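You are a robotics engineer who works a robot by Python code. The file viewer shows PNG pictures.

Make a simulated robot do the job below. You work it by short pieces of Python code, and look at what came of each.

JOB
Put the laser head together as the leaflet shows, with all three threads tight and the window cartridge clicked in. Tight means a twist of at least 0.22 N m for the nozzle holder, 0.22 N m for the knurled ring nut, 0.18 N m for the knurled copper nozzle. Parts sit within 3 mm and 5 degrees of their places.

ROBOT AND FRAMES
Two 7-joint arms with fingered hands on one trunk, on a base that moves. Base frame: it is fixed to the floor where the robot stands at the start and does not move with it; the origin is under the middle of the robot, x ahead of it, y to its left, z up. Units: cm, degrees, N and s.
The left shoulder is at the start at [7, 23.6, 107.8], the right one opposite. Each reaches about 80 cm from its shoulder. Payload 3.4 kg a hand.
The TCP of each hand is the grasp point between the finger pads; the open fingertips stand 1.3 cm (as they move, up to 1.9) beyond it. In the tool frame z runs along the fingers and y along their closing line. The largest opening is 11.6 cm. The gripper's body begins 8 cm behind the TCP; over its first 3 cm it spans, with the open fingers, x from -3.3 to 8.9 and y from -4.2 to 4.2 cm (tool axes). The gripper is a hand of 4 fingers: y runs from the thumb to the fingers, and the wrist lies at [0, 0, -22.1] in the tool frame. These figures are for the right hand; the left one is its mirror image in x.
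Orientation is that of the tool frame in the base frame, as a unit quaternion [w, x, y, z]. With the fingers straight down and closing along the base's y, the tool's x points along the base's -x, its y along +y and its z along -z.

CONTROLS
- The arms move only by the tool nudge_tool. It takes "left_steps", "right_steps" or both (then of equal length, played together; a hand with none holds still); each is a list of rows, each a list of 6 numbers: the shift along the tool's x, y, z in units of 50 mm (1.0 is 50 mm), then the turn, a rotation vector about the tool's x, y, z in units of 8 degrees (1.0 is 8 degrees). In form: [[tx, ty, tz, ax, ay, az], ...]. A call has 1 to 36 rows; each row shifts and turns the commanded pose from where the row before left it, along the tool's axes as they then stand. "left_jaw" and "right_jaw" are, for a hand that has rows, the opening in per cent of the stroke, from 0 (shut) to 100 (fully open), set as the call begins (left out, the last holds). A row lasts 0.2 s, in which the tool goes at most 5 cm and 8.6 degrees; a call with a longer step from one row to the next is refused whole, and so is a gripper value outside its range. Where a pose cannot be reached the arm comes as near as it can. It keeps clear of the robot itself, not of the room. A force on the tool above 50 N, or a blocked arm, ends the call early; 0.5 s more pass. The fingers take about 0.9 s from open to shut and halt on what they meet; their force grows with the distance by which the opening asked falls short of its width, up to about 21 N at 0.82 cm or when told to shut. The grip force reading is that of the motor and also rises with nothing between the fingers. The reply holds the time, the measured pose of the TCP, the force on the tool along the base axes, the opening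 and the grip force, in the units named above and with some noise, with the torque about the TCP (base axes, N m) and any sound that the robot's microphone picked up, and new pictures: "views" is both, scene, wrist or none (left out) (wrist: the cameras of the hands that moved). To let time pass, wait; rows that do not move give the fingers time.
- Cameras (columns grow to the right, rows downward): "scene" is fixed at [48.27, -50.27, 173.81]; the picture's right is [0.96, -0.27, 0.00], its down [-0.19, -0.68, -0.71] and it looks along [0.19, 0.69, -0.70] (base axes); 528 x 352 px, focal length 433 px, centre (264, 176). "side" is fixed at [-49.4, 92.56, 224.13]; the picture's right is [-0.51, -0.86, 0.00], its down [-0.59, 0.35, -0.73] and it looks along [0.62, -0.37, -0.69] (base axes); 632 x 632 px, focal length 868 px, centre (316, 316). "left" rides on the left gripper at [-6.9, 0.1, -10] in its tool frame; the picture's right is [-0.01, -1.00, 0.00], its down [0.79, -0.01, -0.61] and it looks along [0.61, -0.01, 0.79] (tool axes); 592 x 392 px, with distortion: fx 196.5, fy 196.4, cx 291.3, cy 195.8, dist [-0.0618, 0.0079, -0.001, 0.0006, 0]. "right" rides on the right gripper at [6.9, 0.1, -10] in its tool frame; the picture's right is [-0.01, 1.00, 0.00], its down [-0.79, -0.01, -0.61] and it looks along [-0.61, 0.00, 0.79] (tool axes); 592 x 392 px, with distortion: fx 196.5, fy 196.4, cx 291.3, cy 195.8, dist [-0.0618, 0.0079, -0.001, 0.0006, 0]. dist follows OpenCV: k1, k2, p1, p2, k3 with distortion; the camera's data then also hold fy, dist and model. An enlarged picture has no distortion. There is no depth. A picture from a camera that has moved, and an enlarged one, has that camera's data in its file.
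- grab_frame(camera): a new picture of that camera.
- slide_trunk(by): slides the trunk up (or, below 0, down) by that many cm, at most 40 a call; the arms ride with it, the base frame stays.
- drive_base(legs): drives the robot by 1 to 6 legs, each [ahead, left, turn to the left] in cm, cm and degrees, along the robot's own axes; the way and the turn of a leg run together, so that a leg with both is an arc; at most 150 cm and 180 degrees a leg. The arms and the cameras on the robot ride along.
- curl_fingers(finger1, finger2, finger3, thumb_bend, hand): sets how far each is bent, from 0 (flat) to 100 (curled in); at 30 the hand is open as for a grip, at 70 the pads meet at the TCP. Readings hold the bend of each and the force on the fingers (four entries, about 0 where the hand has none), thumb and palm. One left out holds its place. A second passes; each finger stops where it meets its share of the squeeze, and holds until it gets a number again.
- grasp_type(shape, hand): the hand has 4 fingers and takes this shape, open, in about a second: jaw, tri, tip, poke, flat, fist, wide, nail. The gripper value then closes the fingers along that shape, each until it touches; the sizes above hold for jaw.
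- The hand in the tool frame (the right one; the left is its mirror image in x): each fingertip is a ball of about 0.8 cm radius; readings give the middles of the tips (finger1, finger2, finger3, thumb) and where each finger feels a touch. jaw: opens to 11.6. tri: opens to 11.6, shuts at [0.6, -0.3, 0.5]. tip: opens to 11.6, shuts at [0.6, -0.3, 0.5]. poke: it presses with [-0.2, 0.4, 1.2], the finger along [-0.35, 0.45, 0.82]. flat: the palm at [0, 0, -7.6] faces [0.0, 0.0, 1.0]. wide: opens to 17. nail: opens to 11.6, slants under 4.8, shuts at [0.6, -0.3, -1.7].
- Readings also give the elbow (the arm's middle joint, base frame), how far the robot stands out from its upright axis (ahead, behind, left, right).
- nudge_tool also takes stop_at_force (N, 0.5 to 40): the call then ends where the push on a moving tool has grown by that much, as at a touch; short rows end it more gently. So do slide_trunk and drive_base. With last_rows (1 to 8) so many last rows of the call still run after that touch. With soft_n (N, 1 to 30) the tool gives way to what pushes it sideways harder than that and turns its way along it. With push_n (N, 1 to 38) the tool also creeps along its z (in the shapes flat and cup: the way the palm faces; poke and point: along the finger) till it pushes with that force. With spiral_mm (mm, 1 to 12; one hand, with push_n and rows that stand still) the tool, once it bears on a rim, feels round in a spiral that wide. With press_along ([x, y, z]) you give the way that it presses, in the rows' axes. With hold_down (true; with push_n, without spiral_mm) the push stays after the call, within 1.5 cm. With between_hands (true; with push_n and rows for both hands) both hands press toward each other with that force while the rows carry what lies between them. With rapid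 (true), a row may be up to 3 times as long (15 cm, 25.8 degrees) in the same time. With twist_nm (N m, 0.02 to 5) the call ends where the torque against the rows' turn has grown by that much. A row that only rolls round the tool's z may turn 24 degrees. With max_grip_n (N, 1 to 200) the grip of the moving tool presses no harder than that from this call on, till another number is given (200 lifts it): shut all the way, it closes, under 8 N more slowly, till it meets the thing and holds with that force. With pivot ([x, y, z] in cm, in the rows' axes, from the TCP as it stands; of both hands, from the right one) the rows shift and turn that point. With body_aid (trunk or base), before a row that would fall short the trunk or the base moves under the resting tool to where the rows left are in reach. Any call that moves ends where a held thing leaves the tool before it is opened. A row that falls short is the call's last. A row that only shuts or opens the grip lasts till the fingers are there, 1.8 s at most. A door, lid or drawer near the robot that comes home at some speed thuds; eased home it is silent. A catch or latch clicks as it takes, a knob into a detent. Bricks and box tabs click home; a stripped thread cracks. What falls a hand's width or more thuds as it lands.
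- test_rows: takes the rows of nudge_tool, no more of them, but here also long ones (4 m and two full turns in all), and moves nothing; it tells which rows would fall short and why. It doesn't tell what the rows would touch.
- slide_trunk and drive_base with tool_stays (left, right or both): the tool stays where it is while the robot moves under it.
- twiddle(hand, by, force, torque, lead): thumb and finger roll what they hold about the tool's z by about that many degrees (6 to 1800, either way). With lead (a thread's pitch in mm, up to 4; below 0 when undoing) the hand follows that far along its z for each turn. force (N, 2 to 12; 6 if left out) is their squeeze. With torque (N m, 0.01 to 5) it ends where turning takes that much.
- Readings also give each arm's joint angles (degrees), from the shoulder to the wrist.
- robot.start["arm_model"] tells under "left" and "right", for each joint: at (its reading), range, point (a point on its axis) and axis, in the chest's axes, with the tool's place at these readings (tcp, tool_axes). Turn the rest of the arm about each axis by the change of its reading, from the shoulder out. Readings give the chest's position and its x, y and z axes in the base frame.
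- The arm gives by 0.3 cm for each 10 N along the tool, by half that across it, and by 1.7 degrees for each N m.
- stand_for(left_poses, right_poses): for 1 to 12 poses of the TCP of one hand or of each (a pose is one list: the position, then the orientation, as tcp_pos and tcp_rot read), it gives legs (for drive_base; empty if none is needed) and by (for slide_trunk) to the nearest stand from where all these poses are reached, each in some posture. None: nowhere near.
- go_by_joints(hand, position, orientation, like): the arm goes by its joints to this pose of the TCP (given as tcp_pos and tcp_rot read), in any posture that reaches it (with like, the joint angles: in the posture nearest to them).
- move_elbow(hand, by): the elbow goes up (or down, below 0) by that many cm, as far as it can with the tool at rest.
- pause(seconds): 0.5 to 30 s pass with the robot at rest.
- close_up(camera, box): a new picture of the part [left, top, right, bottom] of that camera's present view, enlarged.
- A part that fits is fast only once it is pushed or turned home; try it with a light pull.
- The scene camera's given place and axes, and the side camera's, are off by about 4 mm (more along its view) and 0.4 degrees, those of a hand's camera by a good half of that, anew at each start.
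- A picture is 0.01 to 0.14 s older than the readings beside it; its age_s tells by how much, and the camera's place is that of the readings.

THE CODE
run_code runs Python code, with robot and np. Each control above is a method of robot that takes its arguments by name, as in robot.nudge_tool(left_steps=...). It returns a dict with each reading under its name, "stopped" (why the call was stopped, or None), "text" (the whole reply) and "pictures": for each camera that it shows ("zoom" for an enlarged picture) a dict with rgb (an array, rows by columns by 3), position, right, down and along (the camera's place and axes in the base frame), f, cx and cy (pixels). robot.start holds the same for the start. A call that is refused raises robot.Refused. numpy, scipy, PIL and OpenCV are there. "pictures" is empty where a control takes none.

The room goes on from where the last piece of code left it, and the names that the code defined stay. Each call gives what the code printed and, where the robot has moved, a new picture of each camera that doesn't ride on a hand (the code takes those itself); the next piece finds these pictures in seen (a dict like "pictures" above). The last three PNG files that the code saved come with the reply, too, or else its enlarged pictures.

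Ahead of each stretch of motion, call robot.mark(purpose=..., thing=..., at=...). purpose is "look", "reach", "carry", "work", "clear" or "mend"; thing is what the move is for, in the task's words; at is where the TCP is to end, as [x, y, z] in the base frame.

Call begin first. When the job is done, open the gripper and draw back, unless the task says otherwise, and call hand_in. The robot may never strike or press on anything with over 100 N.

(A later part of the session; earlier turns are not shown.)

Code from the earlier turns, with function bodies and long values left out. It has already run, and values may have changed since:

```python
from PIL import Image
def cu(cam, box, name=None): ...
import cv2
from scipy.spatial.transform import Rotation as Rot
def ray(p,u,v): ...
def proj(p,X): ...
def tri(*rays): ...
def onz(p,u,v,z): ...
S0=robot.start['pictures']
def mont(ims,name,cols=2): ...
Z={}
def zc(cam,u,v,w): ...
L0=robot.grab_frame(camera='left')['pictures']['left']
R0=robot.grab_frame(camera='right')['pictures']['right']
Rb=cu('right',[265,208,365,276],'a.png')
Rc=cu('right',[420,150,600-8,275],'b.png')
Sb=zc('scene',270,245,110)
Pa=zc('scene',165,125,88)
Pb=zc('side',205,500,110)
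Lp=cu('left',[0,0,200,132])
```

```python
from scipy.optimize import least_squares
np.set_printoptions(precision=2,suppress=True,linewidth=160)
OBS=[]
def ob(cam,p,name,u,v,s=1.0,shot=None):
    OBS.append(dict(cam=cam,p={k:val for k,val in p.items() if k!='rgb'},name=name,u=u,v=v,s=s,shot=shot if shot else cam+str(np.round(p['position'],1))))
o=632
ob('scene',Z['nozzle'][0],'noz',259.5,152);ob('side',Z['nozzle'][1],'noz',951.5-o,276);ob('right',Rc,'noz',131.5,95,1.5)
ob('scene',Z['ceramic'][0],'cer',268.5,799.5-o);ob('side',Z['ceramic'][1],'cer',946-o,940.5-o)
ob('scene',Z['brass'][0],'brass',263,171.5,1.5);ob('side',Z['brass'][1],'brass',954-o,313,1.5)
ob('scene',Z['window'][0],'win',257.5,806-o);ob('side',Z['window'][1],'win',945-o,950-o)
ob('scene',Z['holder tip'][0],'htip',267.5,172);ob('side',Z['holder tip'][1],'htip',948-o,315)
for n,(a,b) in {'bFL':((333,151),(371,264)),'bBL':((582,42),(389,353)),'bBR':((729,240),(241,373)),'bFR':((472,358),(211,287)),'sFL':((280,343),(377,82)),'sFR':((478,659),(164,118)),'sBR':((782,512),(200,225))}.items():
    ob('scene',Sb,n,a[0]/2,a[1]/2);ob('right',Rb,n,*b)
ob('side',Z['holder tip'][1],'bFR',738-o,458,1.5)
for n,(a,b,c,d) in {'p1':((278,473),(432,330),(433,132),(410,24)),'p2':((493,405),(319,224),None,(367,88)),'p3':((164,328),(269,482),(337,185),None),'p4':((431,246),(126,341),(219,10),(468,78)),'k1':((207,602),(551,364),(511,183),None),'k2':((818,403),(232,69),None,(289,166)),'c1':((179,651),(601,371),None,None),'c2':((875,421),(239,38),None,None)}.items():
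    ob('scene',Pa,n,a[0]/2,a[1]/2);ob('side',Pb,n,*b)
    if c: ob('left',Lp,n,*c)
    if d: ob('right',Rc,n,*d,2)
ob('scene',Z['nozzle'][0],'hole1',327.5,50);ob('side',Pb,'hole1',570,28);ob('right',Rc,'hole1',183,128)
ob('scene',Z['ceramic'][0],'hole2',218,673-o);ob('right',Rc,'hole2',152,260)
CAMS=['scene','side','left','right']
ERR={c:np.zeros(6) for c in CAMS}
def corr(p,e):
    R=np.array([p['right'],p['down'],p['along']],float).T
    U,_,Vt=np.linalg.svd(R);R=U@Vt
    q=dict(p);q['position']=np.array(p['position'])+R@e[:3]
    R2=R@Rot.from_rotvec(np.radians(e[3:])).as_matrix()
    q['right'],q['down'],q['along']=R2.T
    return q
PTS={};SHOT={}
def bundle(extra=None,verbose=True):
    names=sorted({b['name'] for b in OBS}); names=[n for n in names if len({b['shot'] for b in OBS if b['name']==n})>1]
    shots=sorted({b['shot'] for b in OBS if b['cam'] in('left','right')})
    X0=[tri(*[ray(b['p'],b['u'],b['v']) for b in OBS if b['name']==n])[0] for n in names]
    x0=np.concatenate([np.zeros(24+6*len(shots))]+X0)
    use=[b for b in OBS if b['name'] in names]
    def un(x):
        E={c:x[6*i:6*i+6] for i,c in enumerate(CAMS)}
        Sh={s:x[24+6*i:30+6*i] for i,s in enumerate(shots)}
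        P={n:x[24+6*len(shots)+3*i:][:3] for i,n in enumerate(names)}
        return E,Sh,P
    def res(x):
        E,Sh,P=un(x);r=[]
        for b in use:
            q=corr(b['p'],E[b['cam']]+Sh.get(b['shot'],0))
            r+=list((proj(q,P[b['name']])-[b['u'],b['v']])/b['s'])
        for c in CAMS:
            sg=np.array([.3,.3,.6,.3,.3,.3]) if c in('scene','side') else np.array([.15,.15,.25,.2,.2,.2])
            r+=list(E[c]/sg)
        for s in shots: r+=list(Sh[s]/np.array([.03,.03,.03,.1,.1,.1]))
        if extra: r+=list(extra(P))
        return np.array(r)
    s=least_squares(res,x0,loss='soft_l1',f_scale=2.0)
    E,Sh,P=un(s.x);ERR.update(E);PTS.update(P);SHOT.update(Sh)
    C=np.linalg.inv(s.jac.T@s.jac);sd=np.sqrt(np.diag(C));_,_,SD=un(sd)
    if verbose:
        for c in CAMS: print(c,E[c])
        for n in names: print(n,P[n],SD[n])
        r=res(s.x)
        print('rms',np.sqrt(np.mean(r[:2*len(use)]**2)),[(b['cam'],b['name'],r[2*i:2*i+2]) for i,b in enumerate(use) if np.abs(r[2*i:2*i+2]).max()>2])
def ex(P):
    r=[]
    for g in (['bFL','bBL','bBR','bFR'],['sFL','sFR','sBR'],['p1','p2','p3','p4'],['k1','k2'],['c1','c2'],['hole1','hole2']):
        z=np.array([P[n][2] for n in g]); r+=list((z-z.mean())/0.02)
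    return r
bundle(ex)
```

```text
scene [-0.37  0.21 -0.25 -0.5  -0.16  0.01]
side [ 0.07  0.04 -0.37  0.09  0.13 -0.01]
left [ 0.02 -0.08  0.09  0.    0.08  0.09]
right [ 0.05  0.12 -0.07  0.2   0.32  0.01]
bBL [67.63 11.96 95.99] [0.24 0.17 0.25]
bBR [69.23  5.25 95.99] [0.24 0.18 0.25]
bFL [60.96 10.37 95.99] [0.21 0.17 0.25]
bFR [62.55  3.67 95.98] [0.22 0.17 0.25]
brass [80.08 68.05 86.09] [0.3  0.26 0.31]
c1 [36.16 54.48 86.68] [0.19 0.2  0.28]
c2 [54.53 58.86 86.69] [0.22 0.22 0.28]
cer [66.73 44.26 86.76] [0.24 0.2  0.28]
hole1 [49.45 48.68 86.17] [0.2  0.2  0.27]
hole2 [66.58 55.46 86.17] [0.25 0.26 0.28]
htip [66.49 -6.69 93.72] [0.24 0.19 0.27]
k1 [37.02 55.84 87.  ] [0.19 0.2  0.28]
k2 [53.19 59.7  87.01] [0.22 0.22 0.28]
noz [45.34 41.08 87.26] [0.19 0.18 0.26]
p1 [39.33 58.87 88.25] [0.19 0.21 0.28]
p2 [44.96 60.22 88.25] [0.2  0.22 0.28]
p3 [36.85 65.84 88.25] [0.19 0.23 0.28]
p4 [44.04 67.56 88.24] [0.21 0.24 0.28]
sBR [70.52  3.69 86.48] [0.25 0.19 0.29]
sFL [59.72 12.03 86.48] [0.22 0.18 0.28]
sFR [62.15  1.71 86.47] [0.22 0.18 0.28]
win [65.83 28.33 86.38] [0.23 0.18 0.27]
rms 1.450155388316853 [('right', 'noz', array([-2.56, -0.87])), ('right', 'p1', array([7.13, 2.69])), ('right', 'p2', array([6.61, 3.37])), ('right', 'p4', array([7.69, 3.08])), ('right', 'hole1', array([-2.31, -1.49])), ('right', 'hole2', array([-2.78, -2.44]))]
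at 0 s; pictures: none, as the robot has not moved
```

```python
for b in OBS:
    if b['cam']=='right' and b['name'] in('p1','p2','p4'):
        b['u'],b['v']={'p1':(434,30),'p2':(388,96),'p4':(494,85)}[b['name']]
bundle(ex)
def C(cam,p): return corr(p,ERR[cam])
sc=C('scene',S0['scene']);sd=C('side',S0['side'])
print('plate bottom corner',tri(ray(C('scene',Pa),883/2,471/2),(PTS['c2'],np.array([0,0,1.]))))
print('body plate bottom',tri(ray(C('scene',Z['holder tip'][0]),73,165),ray(C('right',Rb),137,86)))
print('body plate top',tri(ray(C('scene',Z['holder tip'][0]),71,152),ray(C('right',Rb),138,101)))
```

```text
scene [-0.12  0.24 -0.49 -0.47 -0.24  0.11]
side [ 0.08  0.01 -0.16  0.12  0.14  0.08]
left [ 0.04 -0.04 -0.01  0.02  0.04  0.06]
right [ 0.11  0.05 -0.03  0.01  0.16 -0.07]
bBL [67.7  11.88 96.07] [0.22 0.17 0.23]
bBR [69.3   5.17 96.07] [0.23 0.18 0.23]
bFL [61.02 10.29 96.07] [0.2  0.16 0.23]
bFR [62.61  3.58 96.07] [0.2  0.17 0.23]
brass [80.12 67.88 86.31] [0.29 0.26 0.29]
c1 [36.2  54.41 86.92] [0.18 0.2  0.26]
c2 [54.57 58.75 86.92] [0.21 0.21 0.26]
cer [66.77 44.15 86.94] [0.23 0.19 0.26]
hole1 [49.52 48.57 86.31] [0.19 0.19 0.26]
hole2 [66.63 55.34 86.31] [0.24 0.24 0.26]
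htip [66.55 -6.8  93.78] [0.22 0.19 0.26]
k1 [37.07 55.77 87.23] [0.18 0.2  0.26]
k2 [53.24 59.59 87.22] [0.21 0.21 0.26]
noz [45.39 41.   87.44] [0.18 0.18 0.25]
p1 [39.36 58.8  88.54] [0.18 0.2  0.26]
p2 [44.98 60.14 88.54] [0.19 0.21 0.26]
p3 [36.89 65.75 88.54] [0.19 0.22 0.26]
p4 [44.06 67.47 88.54] [0.2  0.23 0.26]
sBR [70.56  3.56 86.62] [0.24 0.19 0.27]
sFL [59.75 11.91 86.62] [0.2  0.17 0.26]
sFR [62.18  1.6  86.62] [0.21 0.18 0.26]
win [65.87 28.23 86.53] [0.22 0.18 0.26]
rms 0.32824745889372464 []
plate bottom corner (array([54.59, 58.75, 85.24]), [np.float64(0.019247449909711663), np.float64(0.019247449909704263)])
body plate bottom (array([61.41,  0.22, 85.16]), [np.float64(0.003008452873366808), np.float64(0.003008452873349927)])
body plate top (array([61.36,  0.24, 86.19]), [np.float64(0.05897053910762205), np.float64(0.05897053910759711)])
at 0 s; pictures: none, as the robot has not moved
```

```python
TZ=85.2
def overlay(p,circles,center,half,scale=4,lines=[],pts=[]):
    c=proj(p,center); x0=int(c[0]-half);y0=int(c[1]-half)
    M=np.array([[scale,0,-scale*x0+ (scale-1)/2],[0,scale,-scale*y0+(scale-1)/2]],float)
    im=cv2.warpAffine(p['rgb'],M,(int(2*half*scale),int(2*half*scale)),flags=cv2.INTER_CUBIC)
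    im=(255*(im/255.)**0.7).astype(np.uint8).copy()
    t=np.linspace(0,2*np.pi,48,endpoint=False)
    for cc in circles:
        x,y,z,r=cc
        P=np.stack([x+r*np.cos(t),y+r*np.sin(t),z+0*t],1)
        uv=(proj(p,P)-[x0,y0])*scale
        for u,v in uv: cv2.circle(im,(int(round(u*16)),int(round(v*16))),16,(0,255,255),-1,cv2.LINE_AA,4)
    for a,b in lines:
        uv=(proj(p,np.array([a,b]))-[x0,y0])*scale
        cv2.line(im,tuple(int(round(k*16)) for k in uv[0]),tuple(int(round(k*16)) for k in uv[1]),(255,0,255),1,cv2.LINE_AA,4)
    for a in pts:
        u,v=(proj(p,np.array(a))-[x0,y0])*scale
        cv2.drawMarker(im,(int(round(u)),int(round(v))),(255,0,0),cv2.MARKER_CROSS,12,1)
    return im
def rev(xy,prof,z0): return [(xy[0],xy[1],z0+h,r) for h,r in prof]
Z['nut']=(zc('scene',292,115,88),zc('side',128,353,80))
Zc={k:(C('scene',a),C('side',b)) for k,(a,b) in Z.items()}
print(onz(Zc['nut'][1],316,305,TZ+1.4))
print(onz(Zc['lens'][1],950-o,1004-o,TZ))
BODY=np.mean([PTS[n] for n in('bFL','bBL','bBR','bFR')],0);print(BODY)
lens_xy=onz(Zc['lens'][1],953.5-o,1003-o,TZ)[:2]
nut_xy=onz(Zc['nut'][1],316,305,TZ+1.4)[:2]
prof={'lens':[(0,1.9),(2.2,1.9),(2.6,1.5)],'brass':[(0,1.9),(1.2,1.9),(1.2,1.6)],'nut':[(0,1.75),(1.4,1.75),(1.4,1.0)],'ceramic':[(0,1.15),(0.35,1.15),(1.75,0.9),(1.75,0.38)],'nozzle':[(0,1.2),(0.9,1.2),(2.25,0.25)],'holder tip':[(0,2.7),(2.0,2.7),(5.5,1.45),(6.3,1.2),(8.6,0.3)]}
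XY={'lens':lens_xy,'brass':PTS['brass'][:2],'nut':nut_xy,'ceramic':PTS['cer'][:2],'nozzle':PTS['noz'][:2],'holder tip':PTS['htip'][:2]}
def show(k,h0=50,h1=100):
    zc_=TZ+max(h for h,r in prof[k])/2
    return [overlay(Zc[k][0],rev(XY[k],prof[k],TZ),[*XY[k],zc_],h0,200/h0),overlay(Zc[k][1],rev(XY[k],prof[k],TZ),[*XY[k],zc_],h1,200/h1)]
mont(show('lens')+show('brass')+show('nut'),'a.png')
mont(show('ceramic',40,80)+show('nozzle',40,80)+show('holder tip',125,160),'b.png')
bp=[(0,2.3),(1.2,2.3),(1.2,2.0),(0.0,1.35)]
mont([overlay(C('scene',Sb),rev(BODY,bp,BODY[2]),BODY,80,4),overlay(C('right',Rb),rev(BODY,bp,BODY[2]),BODY,80,4)],'c.png')
```

```text
[87.29 58.99 86.6 ]
[89.43 35.32 85.2 ]
[65.16  7.73 96.07]
at 0 s; pictures: a.png, b.png, c.png
```

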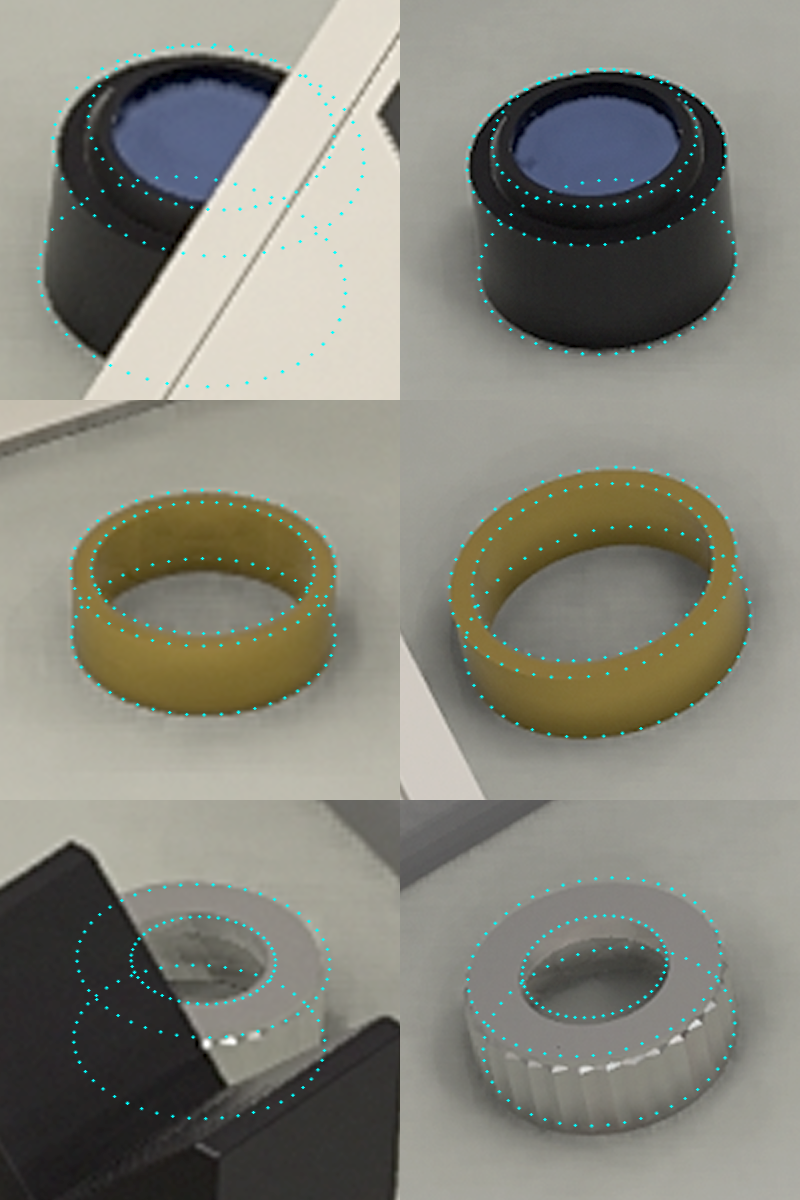

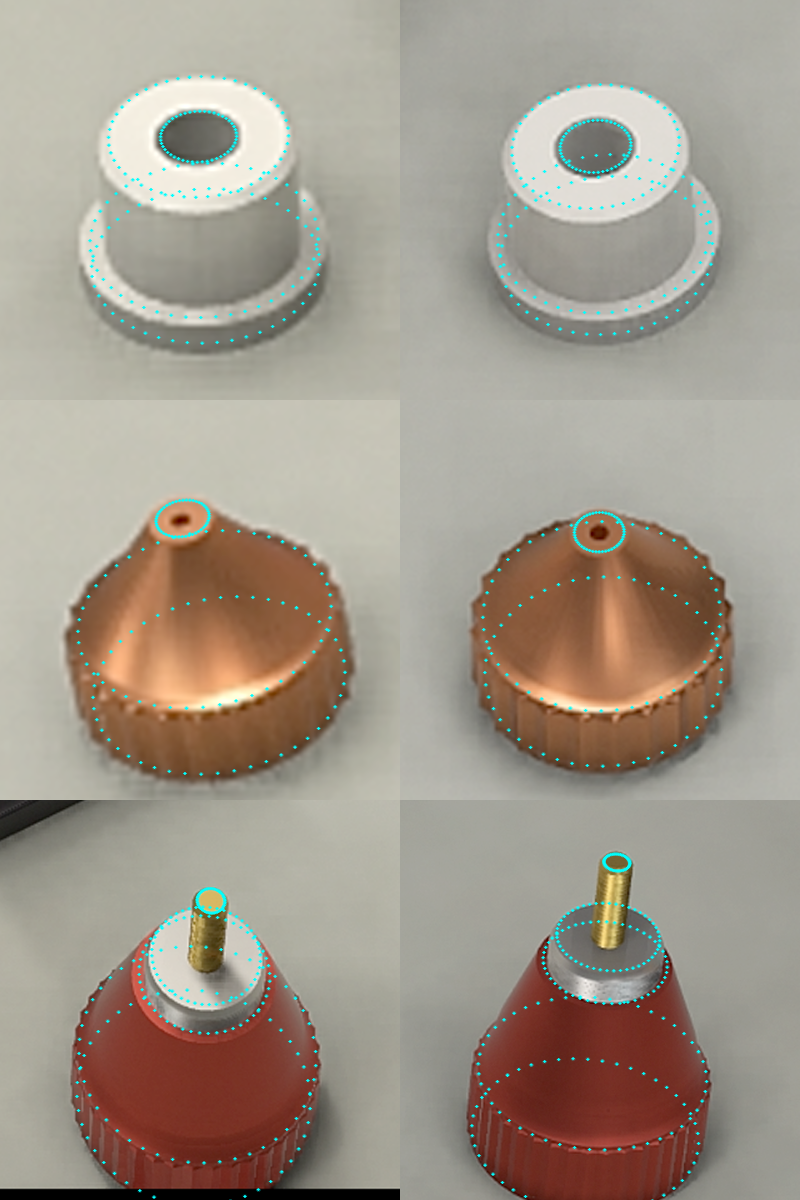

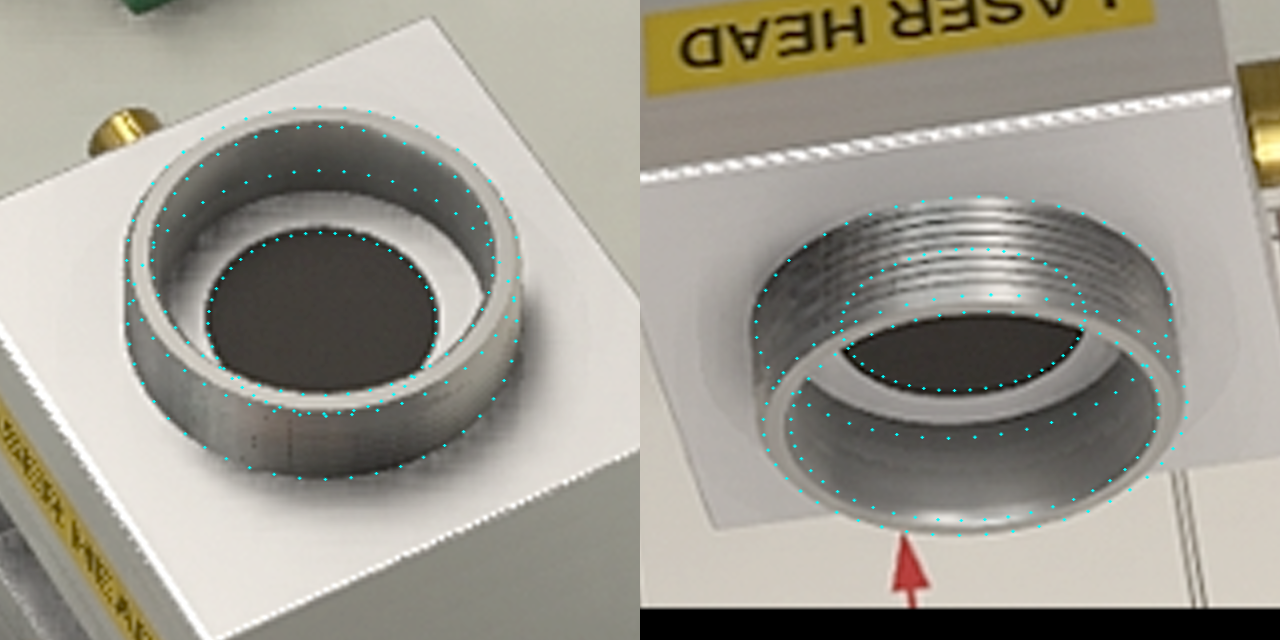

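```python
A=cu('scene',[170,85,340,240]); B=cu('side',[150,280,380,440])
Image.fromarray(A['rgb']).resize((1056,704),Image.LANCZOS).save('a.png')
Image.fromarray(B['rgb']).resize((1264,1264),Image.LANCZOS).save('b.png')
Image.fromarray(S0['side']['rgb']).resize((1264,1264),Image.LANCZOS).save('c.png')
```

```text
at 0 s; pictures: a.png, b.png, c.png
```

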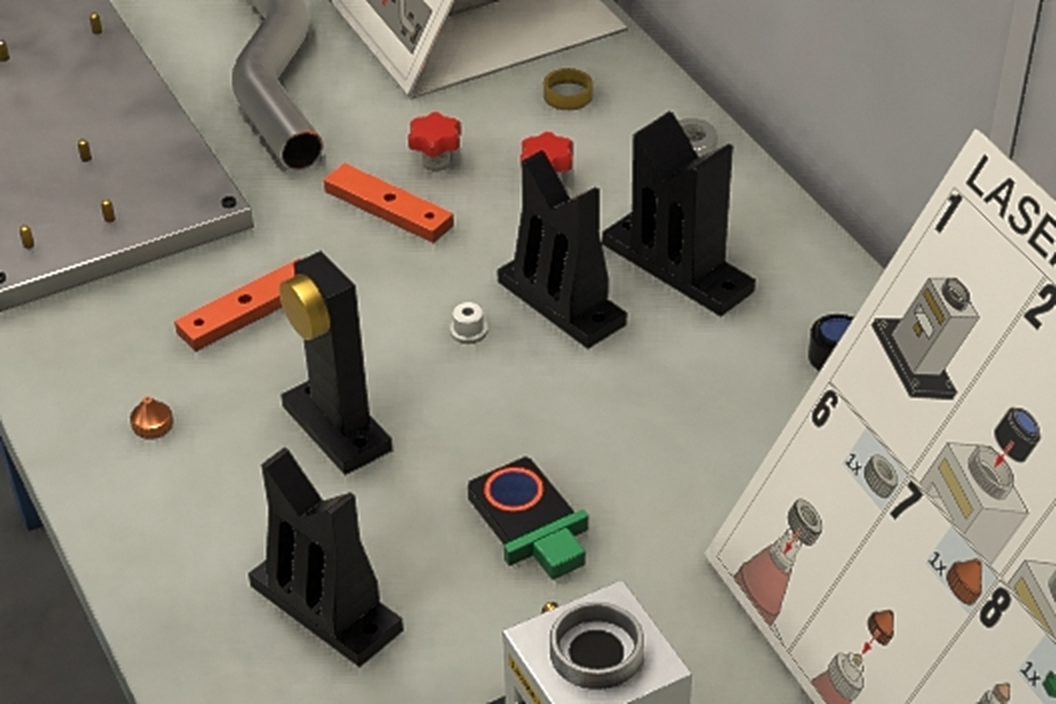

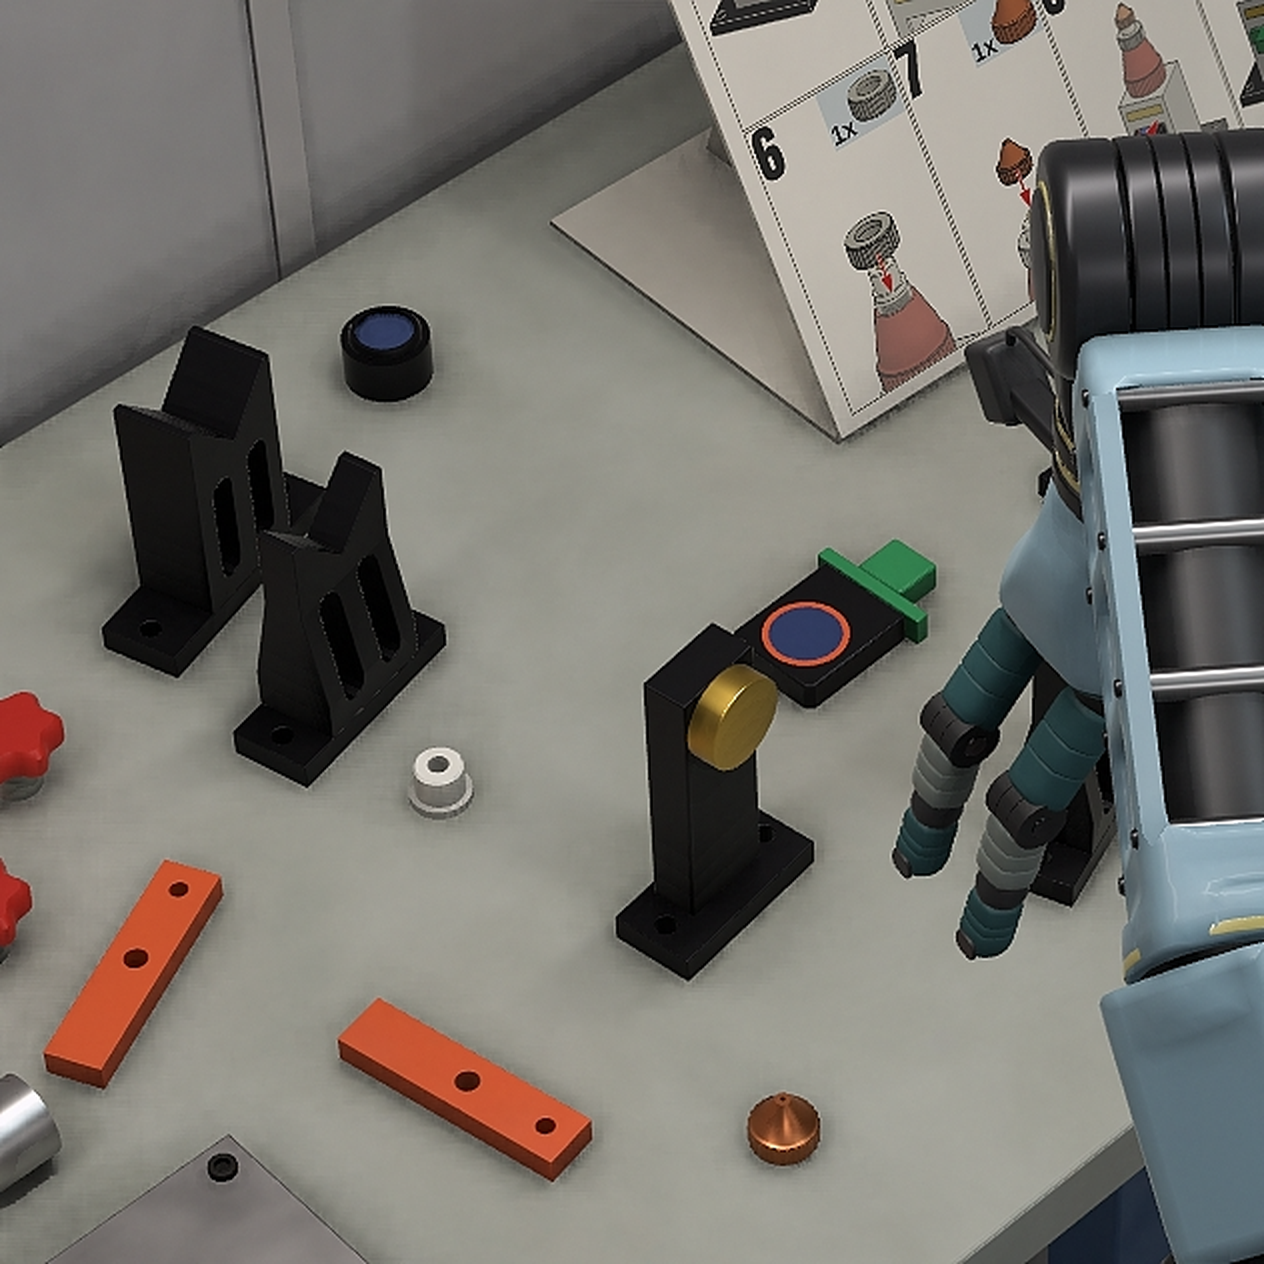

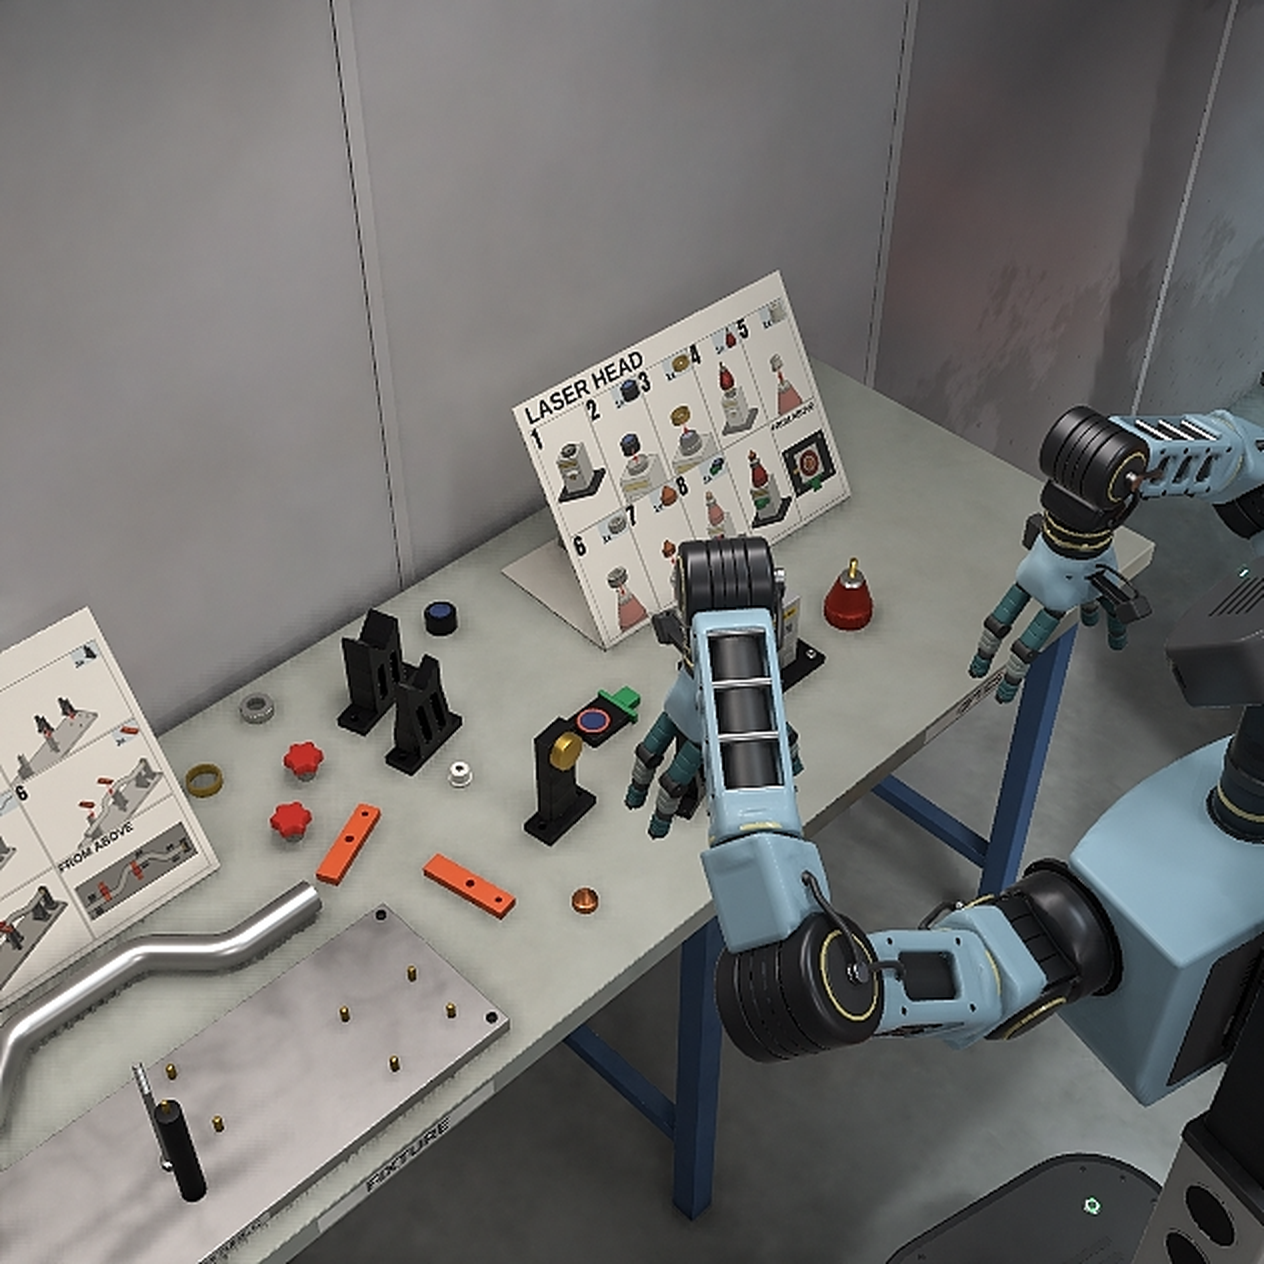

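```python
Ac=C('scene',A);Bc=C('side',B)
def a_(u,v): return ray(Ac,u/2,v/2)
def b_(u,v): return ray(Bc,u/2,v/2)
print('V1 (near ceramic) base',[onz(Bc,u/2,v/2,TZ) for u,v in[(236,750),(306,786),(445,643)]],[onz(Ac,u/2,v/2,TZ) for u,v in[(500,280),(590,347),(627,326)]])
print('V1 top',tri(a_(522,160),b_(296,547)),tri(a_(598,188),b_(345,452)))
print('V2 base',[onz(Bc,u/2,v/2,TZ) for u,v in[(106,645),(178,677)]],[onz(Ac,u/2,v/2,TZ) for u,v in[(604,243),(721,315),(755,292)]])
print('V2 top',tri(a_(670,112),b_(115,406)),tri(a_(733,145),b_(192,327)))
print('post base',[onz(Bc,u/2,v/2,TZ) for u,v in[(617,934),(688,980),(814,860)]])
print('post top',tri(a_(321,252),b_(645,684)),tri(a_(356,285),b_(714,623)))
print('V3 base',[onz(Ac,u/2,v/2,TZ) for u,v in[(250,587),(360,665),(402,632)]])
print('V3 top',onz(Ac,262/2,462/2,94.5),onz(Ac,355/2,493/2,94.5))
print('leaflet',onz(Bc,838/2,442/2,TZ),onz(Bc,552/2,224/2,TZ),onz(sd,851/2,497/2,TZ),tri(a_(977,129),ray(sd,513/2,408/2)),tri(ray(sc,493,242),ray(sd,779/2,270/2)))
print('leaflet2',onz(Ac,412/2,97/2,TZ),onz(Ac,627/2,30/2,TZ),onz(sd,220/2,868/2,TZ))
o_,d_=ray(sd,88/2,607/2); print([onz(sd,44,303.5,z) for z in (105,108,111)])
print('knobs',tri(a_(435,130),ray(sd,291/2,818/2)),tri(a_(548,150),ray(sd,303/2,758/2)))
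print('bench back',onz(Bc,0,222,TZ),onz(Bc,340,22,TZ),'front',onz(sd,1154/2,546/2,TZ),onz(sd,710/2,903/2,TZ),onz(sd,150,605,TZ))
print('leg',onz(sd,693/2,1220/2,0))
print('robot base',[onz(sd,u/2,v/2,z) for z in (15,25) for u,v in[(890,1258),(1000,1180),(1080,1153),(1160,1180)]])
def undist(p,u,v):
    K=np.array([[p['f'],0,p['cx']],[0,p['fy'],p['cy']],[0,0,1]]);x=cv2.undistortPoints(np.array([[[u,v]]],float),K,p['dist'])[0,0]
    return p['cx']+x[0]*p['f'],p['cy']+x[1]*p['f']
print('legs R',[onz(R0,*undist(R0,u/2,v/2),0) for u,v in[(655,212),(450,265),(988,143)]])
print('base front R',[onz(R0,*undist(R0,u/2,v/2),z) for z in (15,25) for u,v in[(570,104),(463,10),(688,10)]])
print('base L',[onz(L0,*undist(L0,u/2,v/2),z) for z in (15,25) for u,v in[(720,175),(632,260),(813,230)]])
print('torso',onz(sd,1145/2,1105/2,85),onz(sd,1060/2,1000/2,85))
print('cartridge', [onz(Zc['window'][1],u-o,v-o,PTS['win'][2]) for u,v in[(846,947),(940,1019),(958,1021),(1091,925),(977,851),(1074,815),(1132,852),(1081,892),(1024,854),(976,827),(1119,925),(1106,936),(963,837)]])
```

```text
V1 (near ceramic) base [array([73.  , 50.02, 85.2 ]), array([69.87, 48.48, 85.2 ]), array([73.98, 40.33, 85.2 ])] [array([70.01, 48.58, 85.2 ]), array([74.12, 40.46, 85.2 ]), array([77.06, 41.76, 85.2 ])]
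V1 top (array([71.43, 47.07, 96.34]), [np.float64(0.015466057099004959), np.float64(0.01546605709898588)]) (array([75.35, 43.16, 96.18]), [np.float64(0.025547748361999915), np.float64(0.025547748362030966)])
V2 base [array([80.88, 52.08, 85.2 ]), array([77.78, 50.33, 85.2 ])] [array([77.95, 50.42, 85.2 ]), array([83.45, 41.11, 85.2 ]), array([86.41, 42.7 , 85.2 ])]
V2 top (array([82.22, 49.7 , 96.14]), [np.float64(0.04825198761686265), np.float64(0.0482519876168652)]) (array([85.03, 45.19, 96.07]), [np.float64(0.031765476933426795), np.float64(0.03176547693343773)])
post base [array([57.01, 41.63, 85.2 ]), array([53.66, 40.41, 85.2 ]), array([56.38, 33.37, 85.2 ])]
post top (array([57.19, 39.78, 97.84]), [np.float64(0.0003023040702562362), np.float64(0.0003023040702598158)]) (array([58.59, 36.17, 97.9 ]), [np.float64(0.04545817956723281), np.float64(0.04545817956722117)])
V3 base [array([49.27, 26.  , 85.2 ]), array([54.4 , 18.61, 85.2 ]), array([57.18, 20.31, 85.2 ])]
V3 top [51.19 26.8  94.5 ] [55.74 23.09 94.5 ]
leaflet [75.94 20.88 85.2 ] [94.4  24.71 85.2 ] [ 84.26 -20.25  85.2 ] (array([ 90.35,  23.83, 111.69]), [np.float64(0.007620764456263599), np.float64(0.007620764456260938)]) (array([ 98.84, -17.3 , 111.6 ]), [np.float64(0.041089570705926386), np.float64(0.041089570705922784)])
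leaflet2 [68.64 70.89 85.2 ] [86.95 75.04 85.2 ] [68.5  70.71 85.2 ]
[array([ 90.6 ,  72.96, 105.  ]), array([ 87.08,  73.45, 108.  ]), array([ 83.55,  73.94, 111.  ])]
knobs (array([68.66, 62.52, 88.04]), [np.float64(0.09107548873121296), np.float64(0.09107548873120956)]) (array([75.91, 58.13, 87.94]), [np.float64(0.12069491334903545), np.float64(0.12069491334906303)])
bench back [93.89 51.14 85.2 ] [102.5   13.79  85.2 ] front [ 57.29 -46.63  85.2 ] [39.07 30.22 85.2 ] [29.36 78.54 85.2 ]
leg [48.36 23.83  0.  ]
robot base [array([24.58,  9.72, 15.  ]), array([25.83, -9.28, 15.  ]), array([ 23.41, -20.98,  15.  ]), array([ 15.  , -27.37,  15.  ]), array([21.03, 13.68, 25.  ]), array([22.22, -4.42, 25.  ]), array([ 19.92, -15.55,  25.  ]), array([ 11.92, -21.64,  25.  ])]
legs R [array([49.14, 22.68,  0.  ]), array([ 64.58, -42.01,   0.  ]), array([ 28.62, 116.45,   0.  ])]
base front R [array([21.9 , -1.61, 15.  ]), array([  4.66, -23.58,  15.  ]), array([ 5.19, 23.4 , 15.  ]), array([21.87, -1.33, 25.  ]), array([  6.2, -21.3,  25. ]), array([ 6.68, 21.4 , 25.  ])]
base L [array([22.07,  1.51, 15.  ]), array([-0.24, 22.13, 15.  ]), array([  9.23, -27.27,  15.  ]), array([23.45,  4.67, 25.  ]), array([ 3.17, 23.42, 25.  ]), array([ 11.78, -21.51,  25.  ])]
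torso [-0.36  8.69 85.  ] [12.29  7.73 85.  ]
cartridge [array([67.39, 30.53, 86.53]), array([63.67, 29.66, 86.53]), array([63.35, 29.27, 86.53]), array([64.62, 24.25, 86.53]), array([68.76, 25.52, 86.53]), array([68.59, 22.44, 86.53]), array([66.48, 21.79, 86.53]), array([65.87, 23.83, 86.53]), array([67.98, 24.45, 86.53]), array([69.6 , 25.07, 86.53]), array([64.22, 23.58, 86.53]), array([64.04, 24.11, 86.53]), array([69.44, 25.58, 86.53])]
at 0 s; pictures: none, as the robot has not moved
```

```python
AM=robot.start['arm_model']
def fk(h,q,full=False):
    m=AM[h];R=np.eye(3);t=np.zeros(3);P=[];Ax=[]
    for i in range(7):
        a=np.array(m['axis'][i]);a/=np.linalg.norm(a);p=np.array(m['point'][i])
        P.append(R@p+t);Ax.append(R@a)
        Ri=Rot.from_rotvec(a*np.radians(q[i]-m['at'][i])).as_matrix()
        t=t+R@(p-Ri@p);R=R@Ri
    pos=R@np.array(m['tcp'])+t;Rt=R@np.array(m['tool_axes']).T
    return (pos,Rt,np.array(P),np.array(Ax)) if full else (pos,Rt)
q0=np.array(AM['left']['at'])
for e in (2,10,20,30,40,60,144):
    q=q0.copy();q[3]=e;_,_,P,_=fk('left',q,True);print(e,np.linalg.norm(P[5]-P[1]))
print(fk('left',np.zeros(7),True))
A1=cu('right',[215,0,365,100],'a.png')
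A2=cu('left',[300,70,592,340],'b.png')
A3=cu('side',[300,400,632,632],'c.png')
```

```text
2 57.80424171308479
10 57.99251333981587
20 57.83161814364111
30 57.231771889406794
40 56.197577538074036
60 52.861186709758
144 23.446413470037584
(array([  6.96,  23.57, -79.8 ]), array([[ 0.,  1.,  0.],
       [ 1., -0.,  0.],
       [ 0.,  0., -1.]]), array([[  6.82,  16.77,   0.04],
       [  6.82,  23.46,   0.05],
       [  6.83,  23.47,  -8.16],
       [  9.72,  23.5 , -27.3 ],
       [  6.87,  23.5 , -37.03],
       [  6.91,  23.54, -57.66],
       [  6.92,  23.55, -63.16]]), array([[ 0., -1., -0.],
       [ 1., -0.,  0.],
       [-0., -0.,  1.],
       [ 0., -1., -0.],
       [-0., -0.,  1.],
       [ 0., -1., -0.],
       [-0., -0.,  1.]]))
at 0 s; pictures: a.png, b.png, c.png
```

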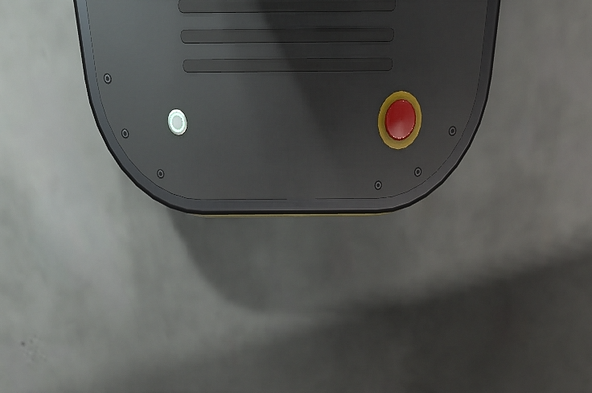

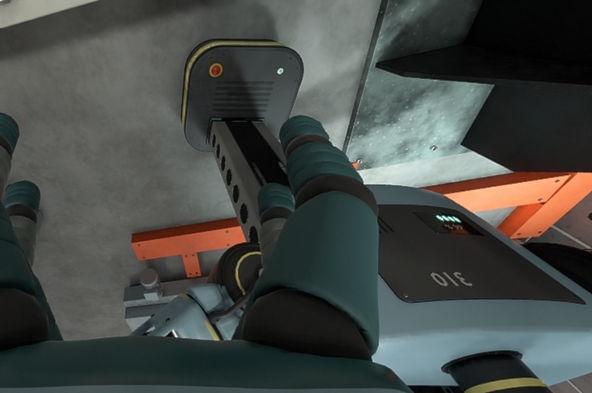

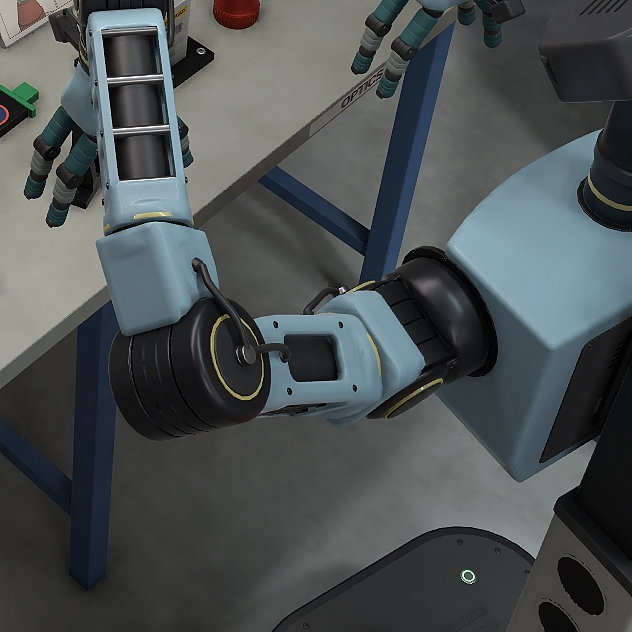

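```python
A1c,A2c,A3c=C('right',A1),C('left',A2),C('side',A3)
led=tri(ray(A1c,177,122),ray(A3c,468,577),ray(A2c,280,71));print('led',led)
zb=led[0][2]
print('outline',[onz(A1c,u,v,zb)[:2] for u,v in[(290,213),(190,212),(130,175),(90,90),(76,0),(390,212),(450,175),(487,90),(499,0)]])
TH=np.radians(13.35);U=np.array([np.cos(TH),np.sin(TH),0]);W=np.array([-np.sin(TH),np.cos(TH),0]);ZZ=np.array([0,0,1.])
def uw(X): X=np.array(list(X)+[0]*(3-len(X)),float);return np.array([X@U,X@W,X[2]])
def xyz(u,w,z): return U*u+W*w+ZZ*z
print('leg foot',[uw(onz(A3c,u,v,0)) for u,v in[(68,575),(88,591),(106,572)]])
print('leg top',[uw(onz(A3c,u,v,z)) for u,v in[(78,330),(115,330)] for z in (50,60,70)])
R0c=C('right',R0)
print('machine plate',[onz(R0c,*undist(R0,u/2,v/2),2) for u,v in[(408,240),(310,10),(180,310)]])
print('torso',[onz(A3c,521,483,z) for z in(80,85,90,95)],[onz(A3c,435,392,z) for z in(80,85,90,95)])
print('torso front',[onz(A2c,u,v,z) for u,v in[(372,185),(365,200),(385,302),(585,302)] for z in (85,95,115)])
```

```text
led (array([ 13.56, -11.84,  25.67]), [np.float64(0.37152718599392487), np.float64(0.3015722393723618), np.float64(0.41050902381415644)])
outline [array([21.86,  0.26]), array([ 21.7 , -11.24]), array([ 18.36, -17.62]), array([ 11.34, -20.76]), array([  4.72, -20.88]), array([21.84, 11.76]), array([18.57, 18.25]), array([11.59, 21.29]), array([ 4.97, 21.45])]
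leg foot [array([56.33, 12.47,  0.  ]), array([52.53, 12.17,  0.  ]), array([52.77,  8.14,  0.  ])]
leg top [array([60.94,  7.16, 50.  ]), array([55.9 , 12.57, 60.  ]), array([50.86, 17.98, 70.  ]), array([57.61,  3.74, 50.  ]), array([52.76,  9.35, 60.  ]), array([47.91, 14.96, 70.  ])]
machine plate [array([ 55.85, -52.47,   2.  ]), array([  1.15, -62.89,   2.  ]), array([  77.35, -143.55,    2.  ])]
torso [array([ 1.1 ,  5.67, 80.  ]), array([-0.65,  8.68, 85.  ]), array([-2.41, 11.69, 90.  ]), array([-4.16, 14.7 , 95.  ])] [array([13.6 ,  5.86, 80.  ]), array([11.41,  8.87, 85.  ]), array([ 9.23, 11.87, 90.  ]), array([ 7.04, 14.88, 95.  ])]
torso front [array([ 5.75, -9.23, 85.  ]), array([13.58,  2.05, 95.  ]), array([ 29.24,  24.61, 115.  ]), array([ 1.65, -9.96, 85.  ]), array([10.49,  1.5 , 95.  ]), array([ 28.18,  24.42, 115.  ]), array([-41.94, -39.42,  85.  ]), array([-22.32, -20.68,  95.  ]), array([ 16.91,  16.8 , 115.  ]), array([ -41.6 , -103.93,   85.  ]), array([-22.07, -69.24,  95.  ]), array([ 17.  ,   0.12, 115.  ])]
at 0 s; pictures: none, as the robot has not moved
```

```python
def Rdown(psi,tilt=0,about=None):
    a=np.radians(psi)+TH
    x=np.array([np.cos(a),np.sin(a),0]);z=np.array([0,0,-1.]);y=np.cross(z,x)
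    R=np.stack([x,y,z],1)
    if tilt: R=R@Rot.from_rotvec([0,np.radians(tilt),0]).as_matrix()
    return R
def quat(R): q=Rot.from_matrix(R).as_quat();return [float(q[3]),float(q[0]),float(q[1]),float(q[2])]
def Rq(q): return Rot.from_quat([q[1],q[2],q[3],q[0]]).as_matrix()
LIM=np.array(AM['left']['range'])
def jac(h,q):
    pos,R,P,Ax=fk(h,q,True)
    return pos,R,P,np.vstack([np.cross(Ax,pos-P).T,20*Ax.T])
def ik(h,q,pos,R,it=60):
    q=np.array(q,float)
    for k in range(it):
        p,Rc,P,J=jac(h,q)
        e=np.r_[pos-p,20*Rot.from_matrix(R@Rc.T).as_rotvec()]
        if np.linalg.norm(e)<0.01:break
        free=np.ones(7,bool)
        for _ in range(3):
            Jf=J*free
            dq=np.degrees(Jf.T@np.linalg.solve(Jf@Jf.T+1.0*np.eye(6),e))
            bad=((q<=LIM[:,0]+1e-6)&(dq<0))|((q>=LIM[:,1]-1e-6)&(dq>0))
            if not bad.any():break
            free&=~bad
        m=np.abs(dq).max()
        if m>15:dq*=15/m
        q=np.clip(q+dq,LIM[:,0],LIM[:,1])
    return q,np.linalg.norm(e),P[3]
def chestT(u0,w0,phi,z):
    return xyz(u0,w0,z),Rot.from_euler('z',np.radians(phi)+TH).as_matrix()
rng=np.random.default_rng(0)
def sols(h,ch,pos,R,n=40):
    out=[]
    for _ in range(n):
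        q,e,el=ik(h,rng.uniform(LIM[:,0],LIM[:,1]),ch[1].T@(pos-ch[0]),ch[1].T@R)
        if e<0.05:
            E=ch[0]+ch[1]@el;out.append((min((q-LIM[:,0]).min(),(LIM[:,1]-q).min()),q,uw(E)))
    return out
KEY={'lens':('left',xyz(95.2,13.7,87.3),0),'brass':('left',xyz(93.6,47.5,86.6),90),'nut':('left',xyz(98.5,37.3,86.6),0),'cer':('left',xyz(75.2,27.5,86.9),5),'body':('left',xyz(65.2,-7.5,98),0),'bodyhi':('left',xyz(65.2,-7.5,110),0),'holder':('right',xyz(63.2,-22,87.1),180),'rbody':('right',xyz(65.2,-7.5,104),180)}
ch=chestT(29,23,-37,115.7)
for k,(h,p,psi) in KEY.items():
    s=[x for x in sols(h,ch,p,Rdown(psi),30) if x[2][2]>108]
    s.sort(key=lambda x:-x[0]);print(k,len(s))
    for x in s[:3]:print('   ',round(x[0]),np.round(x[1]),np.round(x[2]))
# wall seam
def plane(p,a,b):
    o1,d1=ray(p,*a);o2,d2=ray(p,*b);n=np.cross(d1,d2);return n/np.linalg.norm(n),o1
n1,o1=plane(sd,(165,0),(200.5,293));n2,o2=plane(Ac,(1016/2,0),(986/2,135/2))
for z in (85,110): print('wall',uw(np.linalg.solve(np.array([n1,n2,ZZ]),[n1@o1,n2@o2,z])))
```

```text
lens 3
    6 [ 100.  -17.  123.   60. -114.  -70.  -89.] [ 66.  17. 119.]
    2 [ 109.   -9.  145.   60. -138.  -61.  -82.] [ 68.  20. 122.]
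    0 [ 109.   30. -147.   60.  -48.   63.  138.] [ 75.  33. 122.]
brass 19
    39 [ 63.  93. -77.  84.  93. -76.  28.] [ 66.  59. 116.]
    38 [ 78.  93. -91.  85.  92. -77.  28.] [ 66.  59. 115.]
    37 [  94.   93. -107.   84.   91.  -78.   28.] [ 66.  59. 115.]
nut 14
    37 [ 86.  73. -98.  71. -87.  78. 124.] [ 72.  52. 115.]
    34 [ 75.  73. -84.  71. -91.  81. 124.] [ 72.  52. 113.]
    25 [ 95.   2. 110.  71.  79.  73.  57.] [ 72.  24. 117.]
cer 7
    13 [ 15.  83. -27. 131.  77. -86.  -4.] [ 68.  57. 112.]
    13 [-26. 113.   5. 131.  92. -59.  -1.] [ 70.  53. 124.]
    13 [ 23.  84. -36. 131.  78. -84.  -4.] [ 68.  57. 113.]
body 10
    21 [ 95.   9. -88.  79.  94. -94.  17.] [ 71.  22. 118.]
    19 [ 91.   9. -84.  79.  90. -96.  17.] [ 71.  22. 117.]
    8 [  81.    6.  -71.   79. -102.  106. -164.] [ 71.  22. 112.]
bodyhi 9
    26 [ 127.    3. -111.   69.  131.  -88.    5.] [ 66.  23. 131.]
    25 [ 129.    2. -115.   69.  134.  -86.    4.] [ 65.  23. 132.]
    14 [ 111.    6.  -88.   69.  108. -101.   13.] [ 69.  22. 126.]
holder 3
    39 [  93.   30. -106.   77.  -84.   76.  100.] [ 34. -24. 116.]
    26 [ 77.  31. -82.  77.  79. -89. -81.] [ 33. -24. 111.]
    3 [ 115.   15. -144.   77.  -49.   56.   90.] [ 37. -20. 125.]
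rbody 6
    21 [ 132.    8. -126.   84.  137.  -73.  -73.] [ 36. -14. 133.]
    10 [ 94.  16. -77.  84. -87. 105. 121.] [ 39. -20. 118.]
    9 [  93.   16.  -75.   84.   91. -106.  -59.] [ 39. -20. 118.]
wall [103.42  12.94  85.  ]
wall [104.09  12.48 110.  ]
at 0 s; pictures: none, as the robot has not moved
```

```python
W1=cu('scene',[215,0,395,120]);W2=cu('side',[0,170,260,450]);W3=cu('side',[490,190,610,360])
Image.fromarray(W1['rgb']).resize((1056,704),Image.LANCZOS).save('a.png')
Image.fromarray(W2['rgb']).resize((1264,1264),Image.LANCZOS).save('b.png')
Image.fromarray(W3['rgb']).save('c.png')
```

```text
at 0 s; pictures: a.png, b.png, c.png
```

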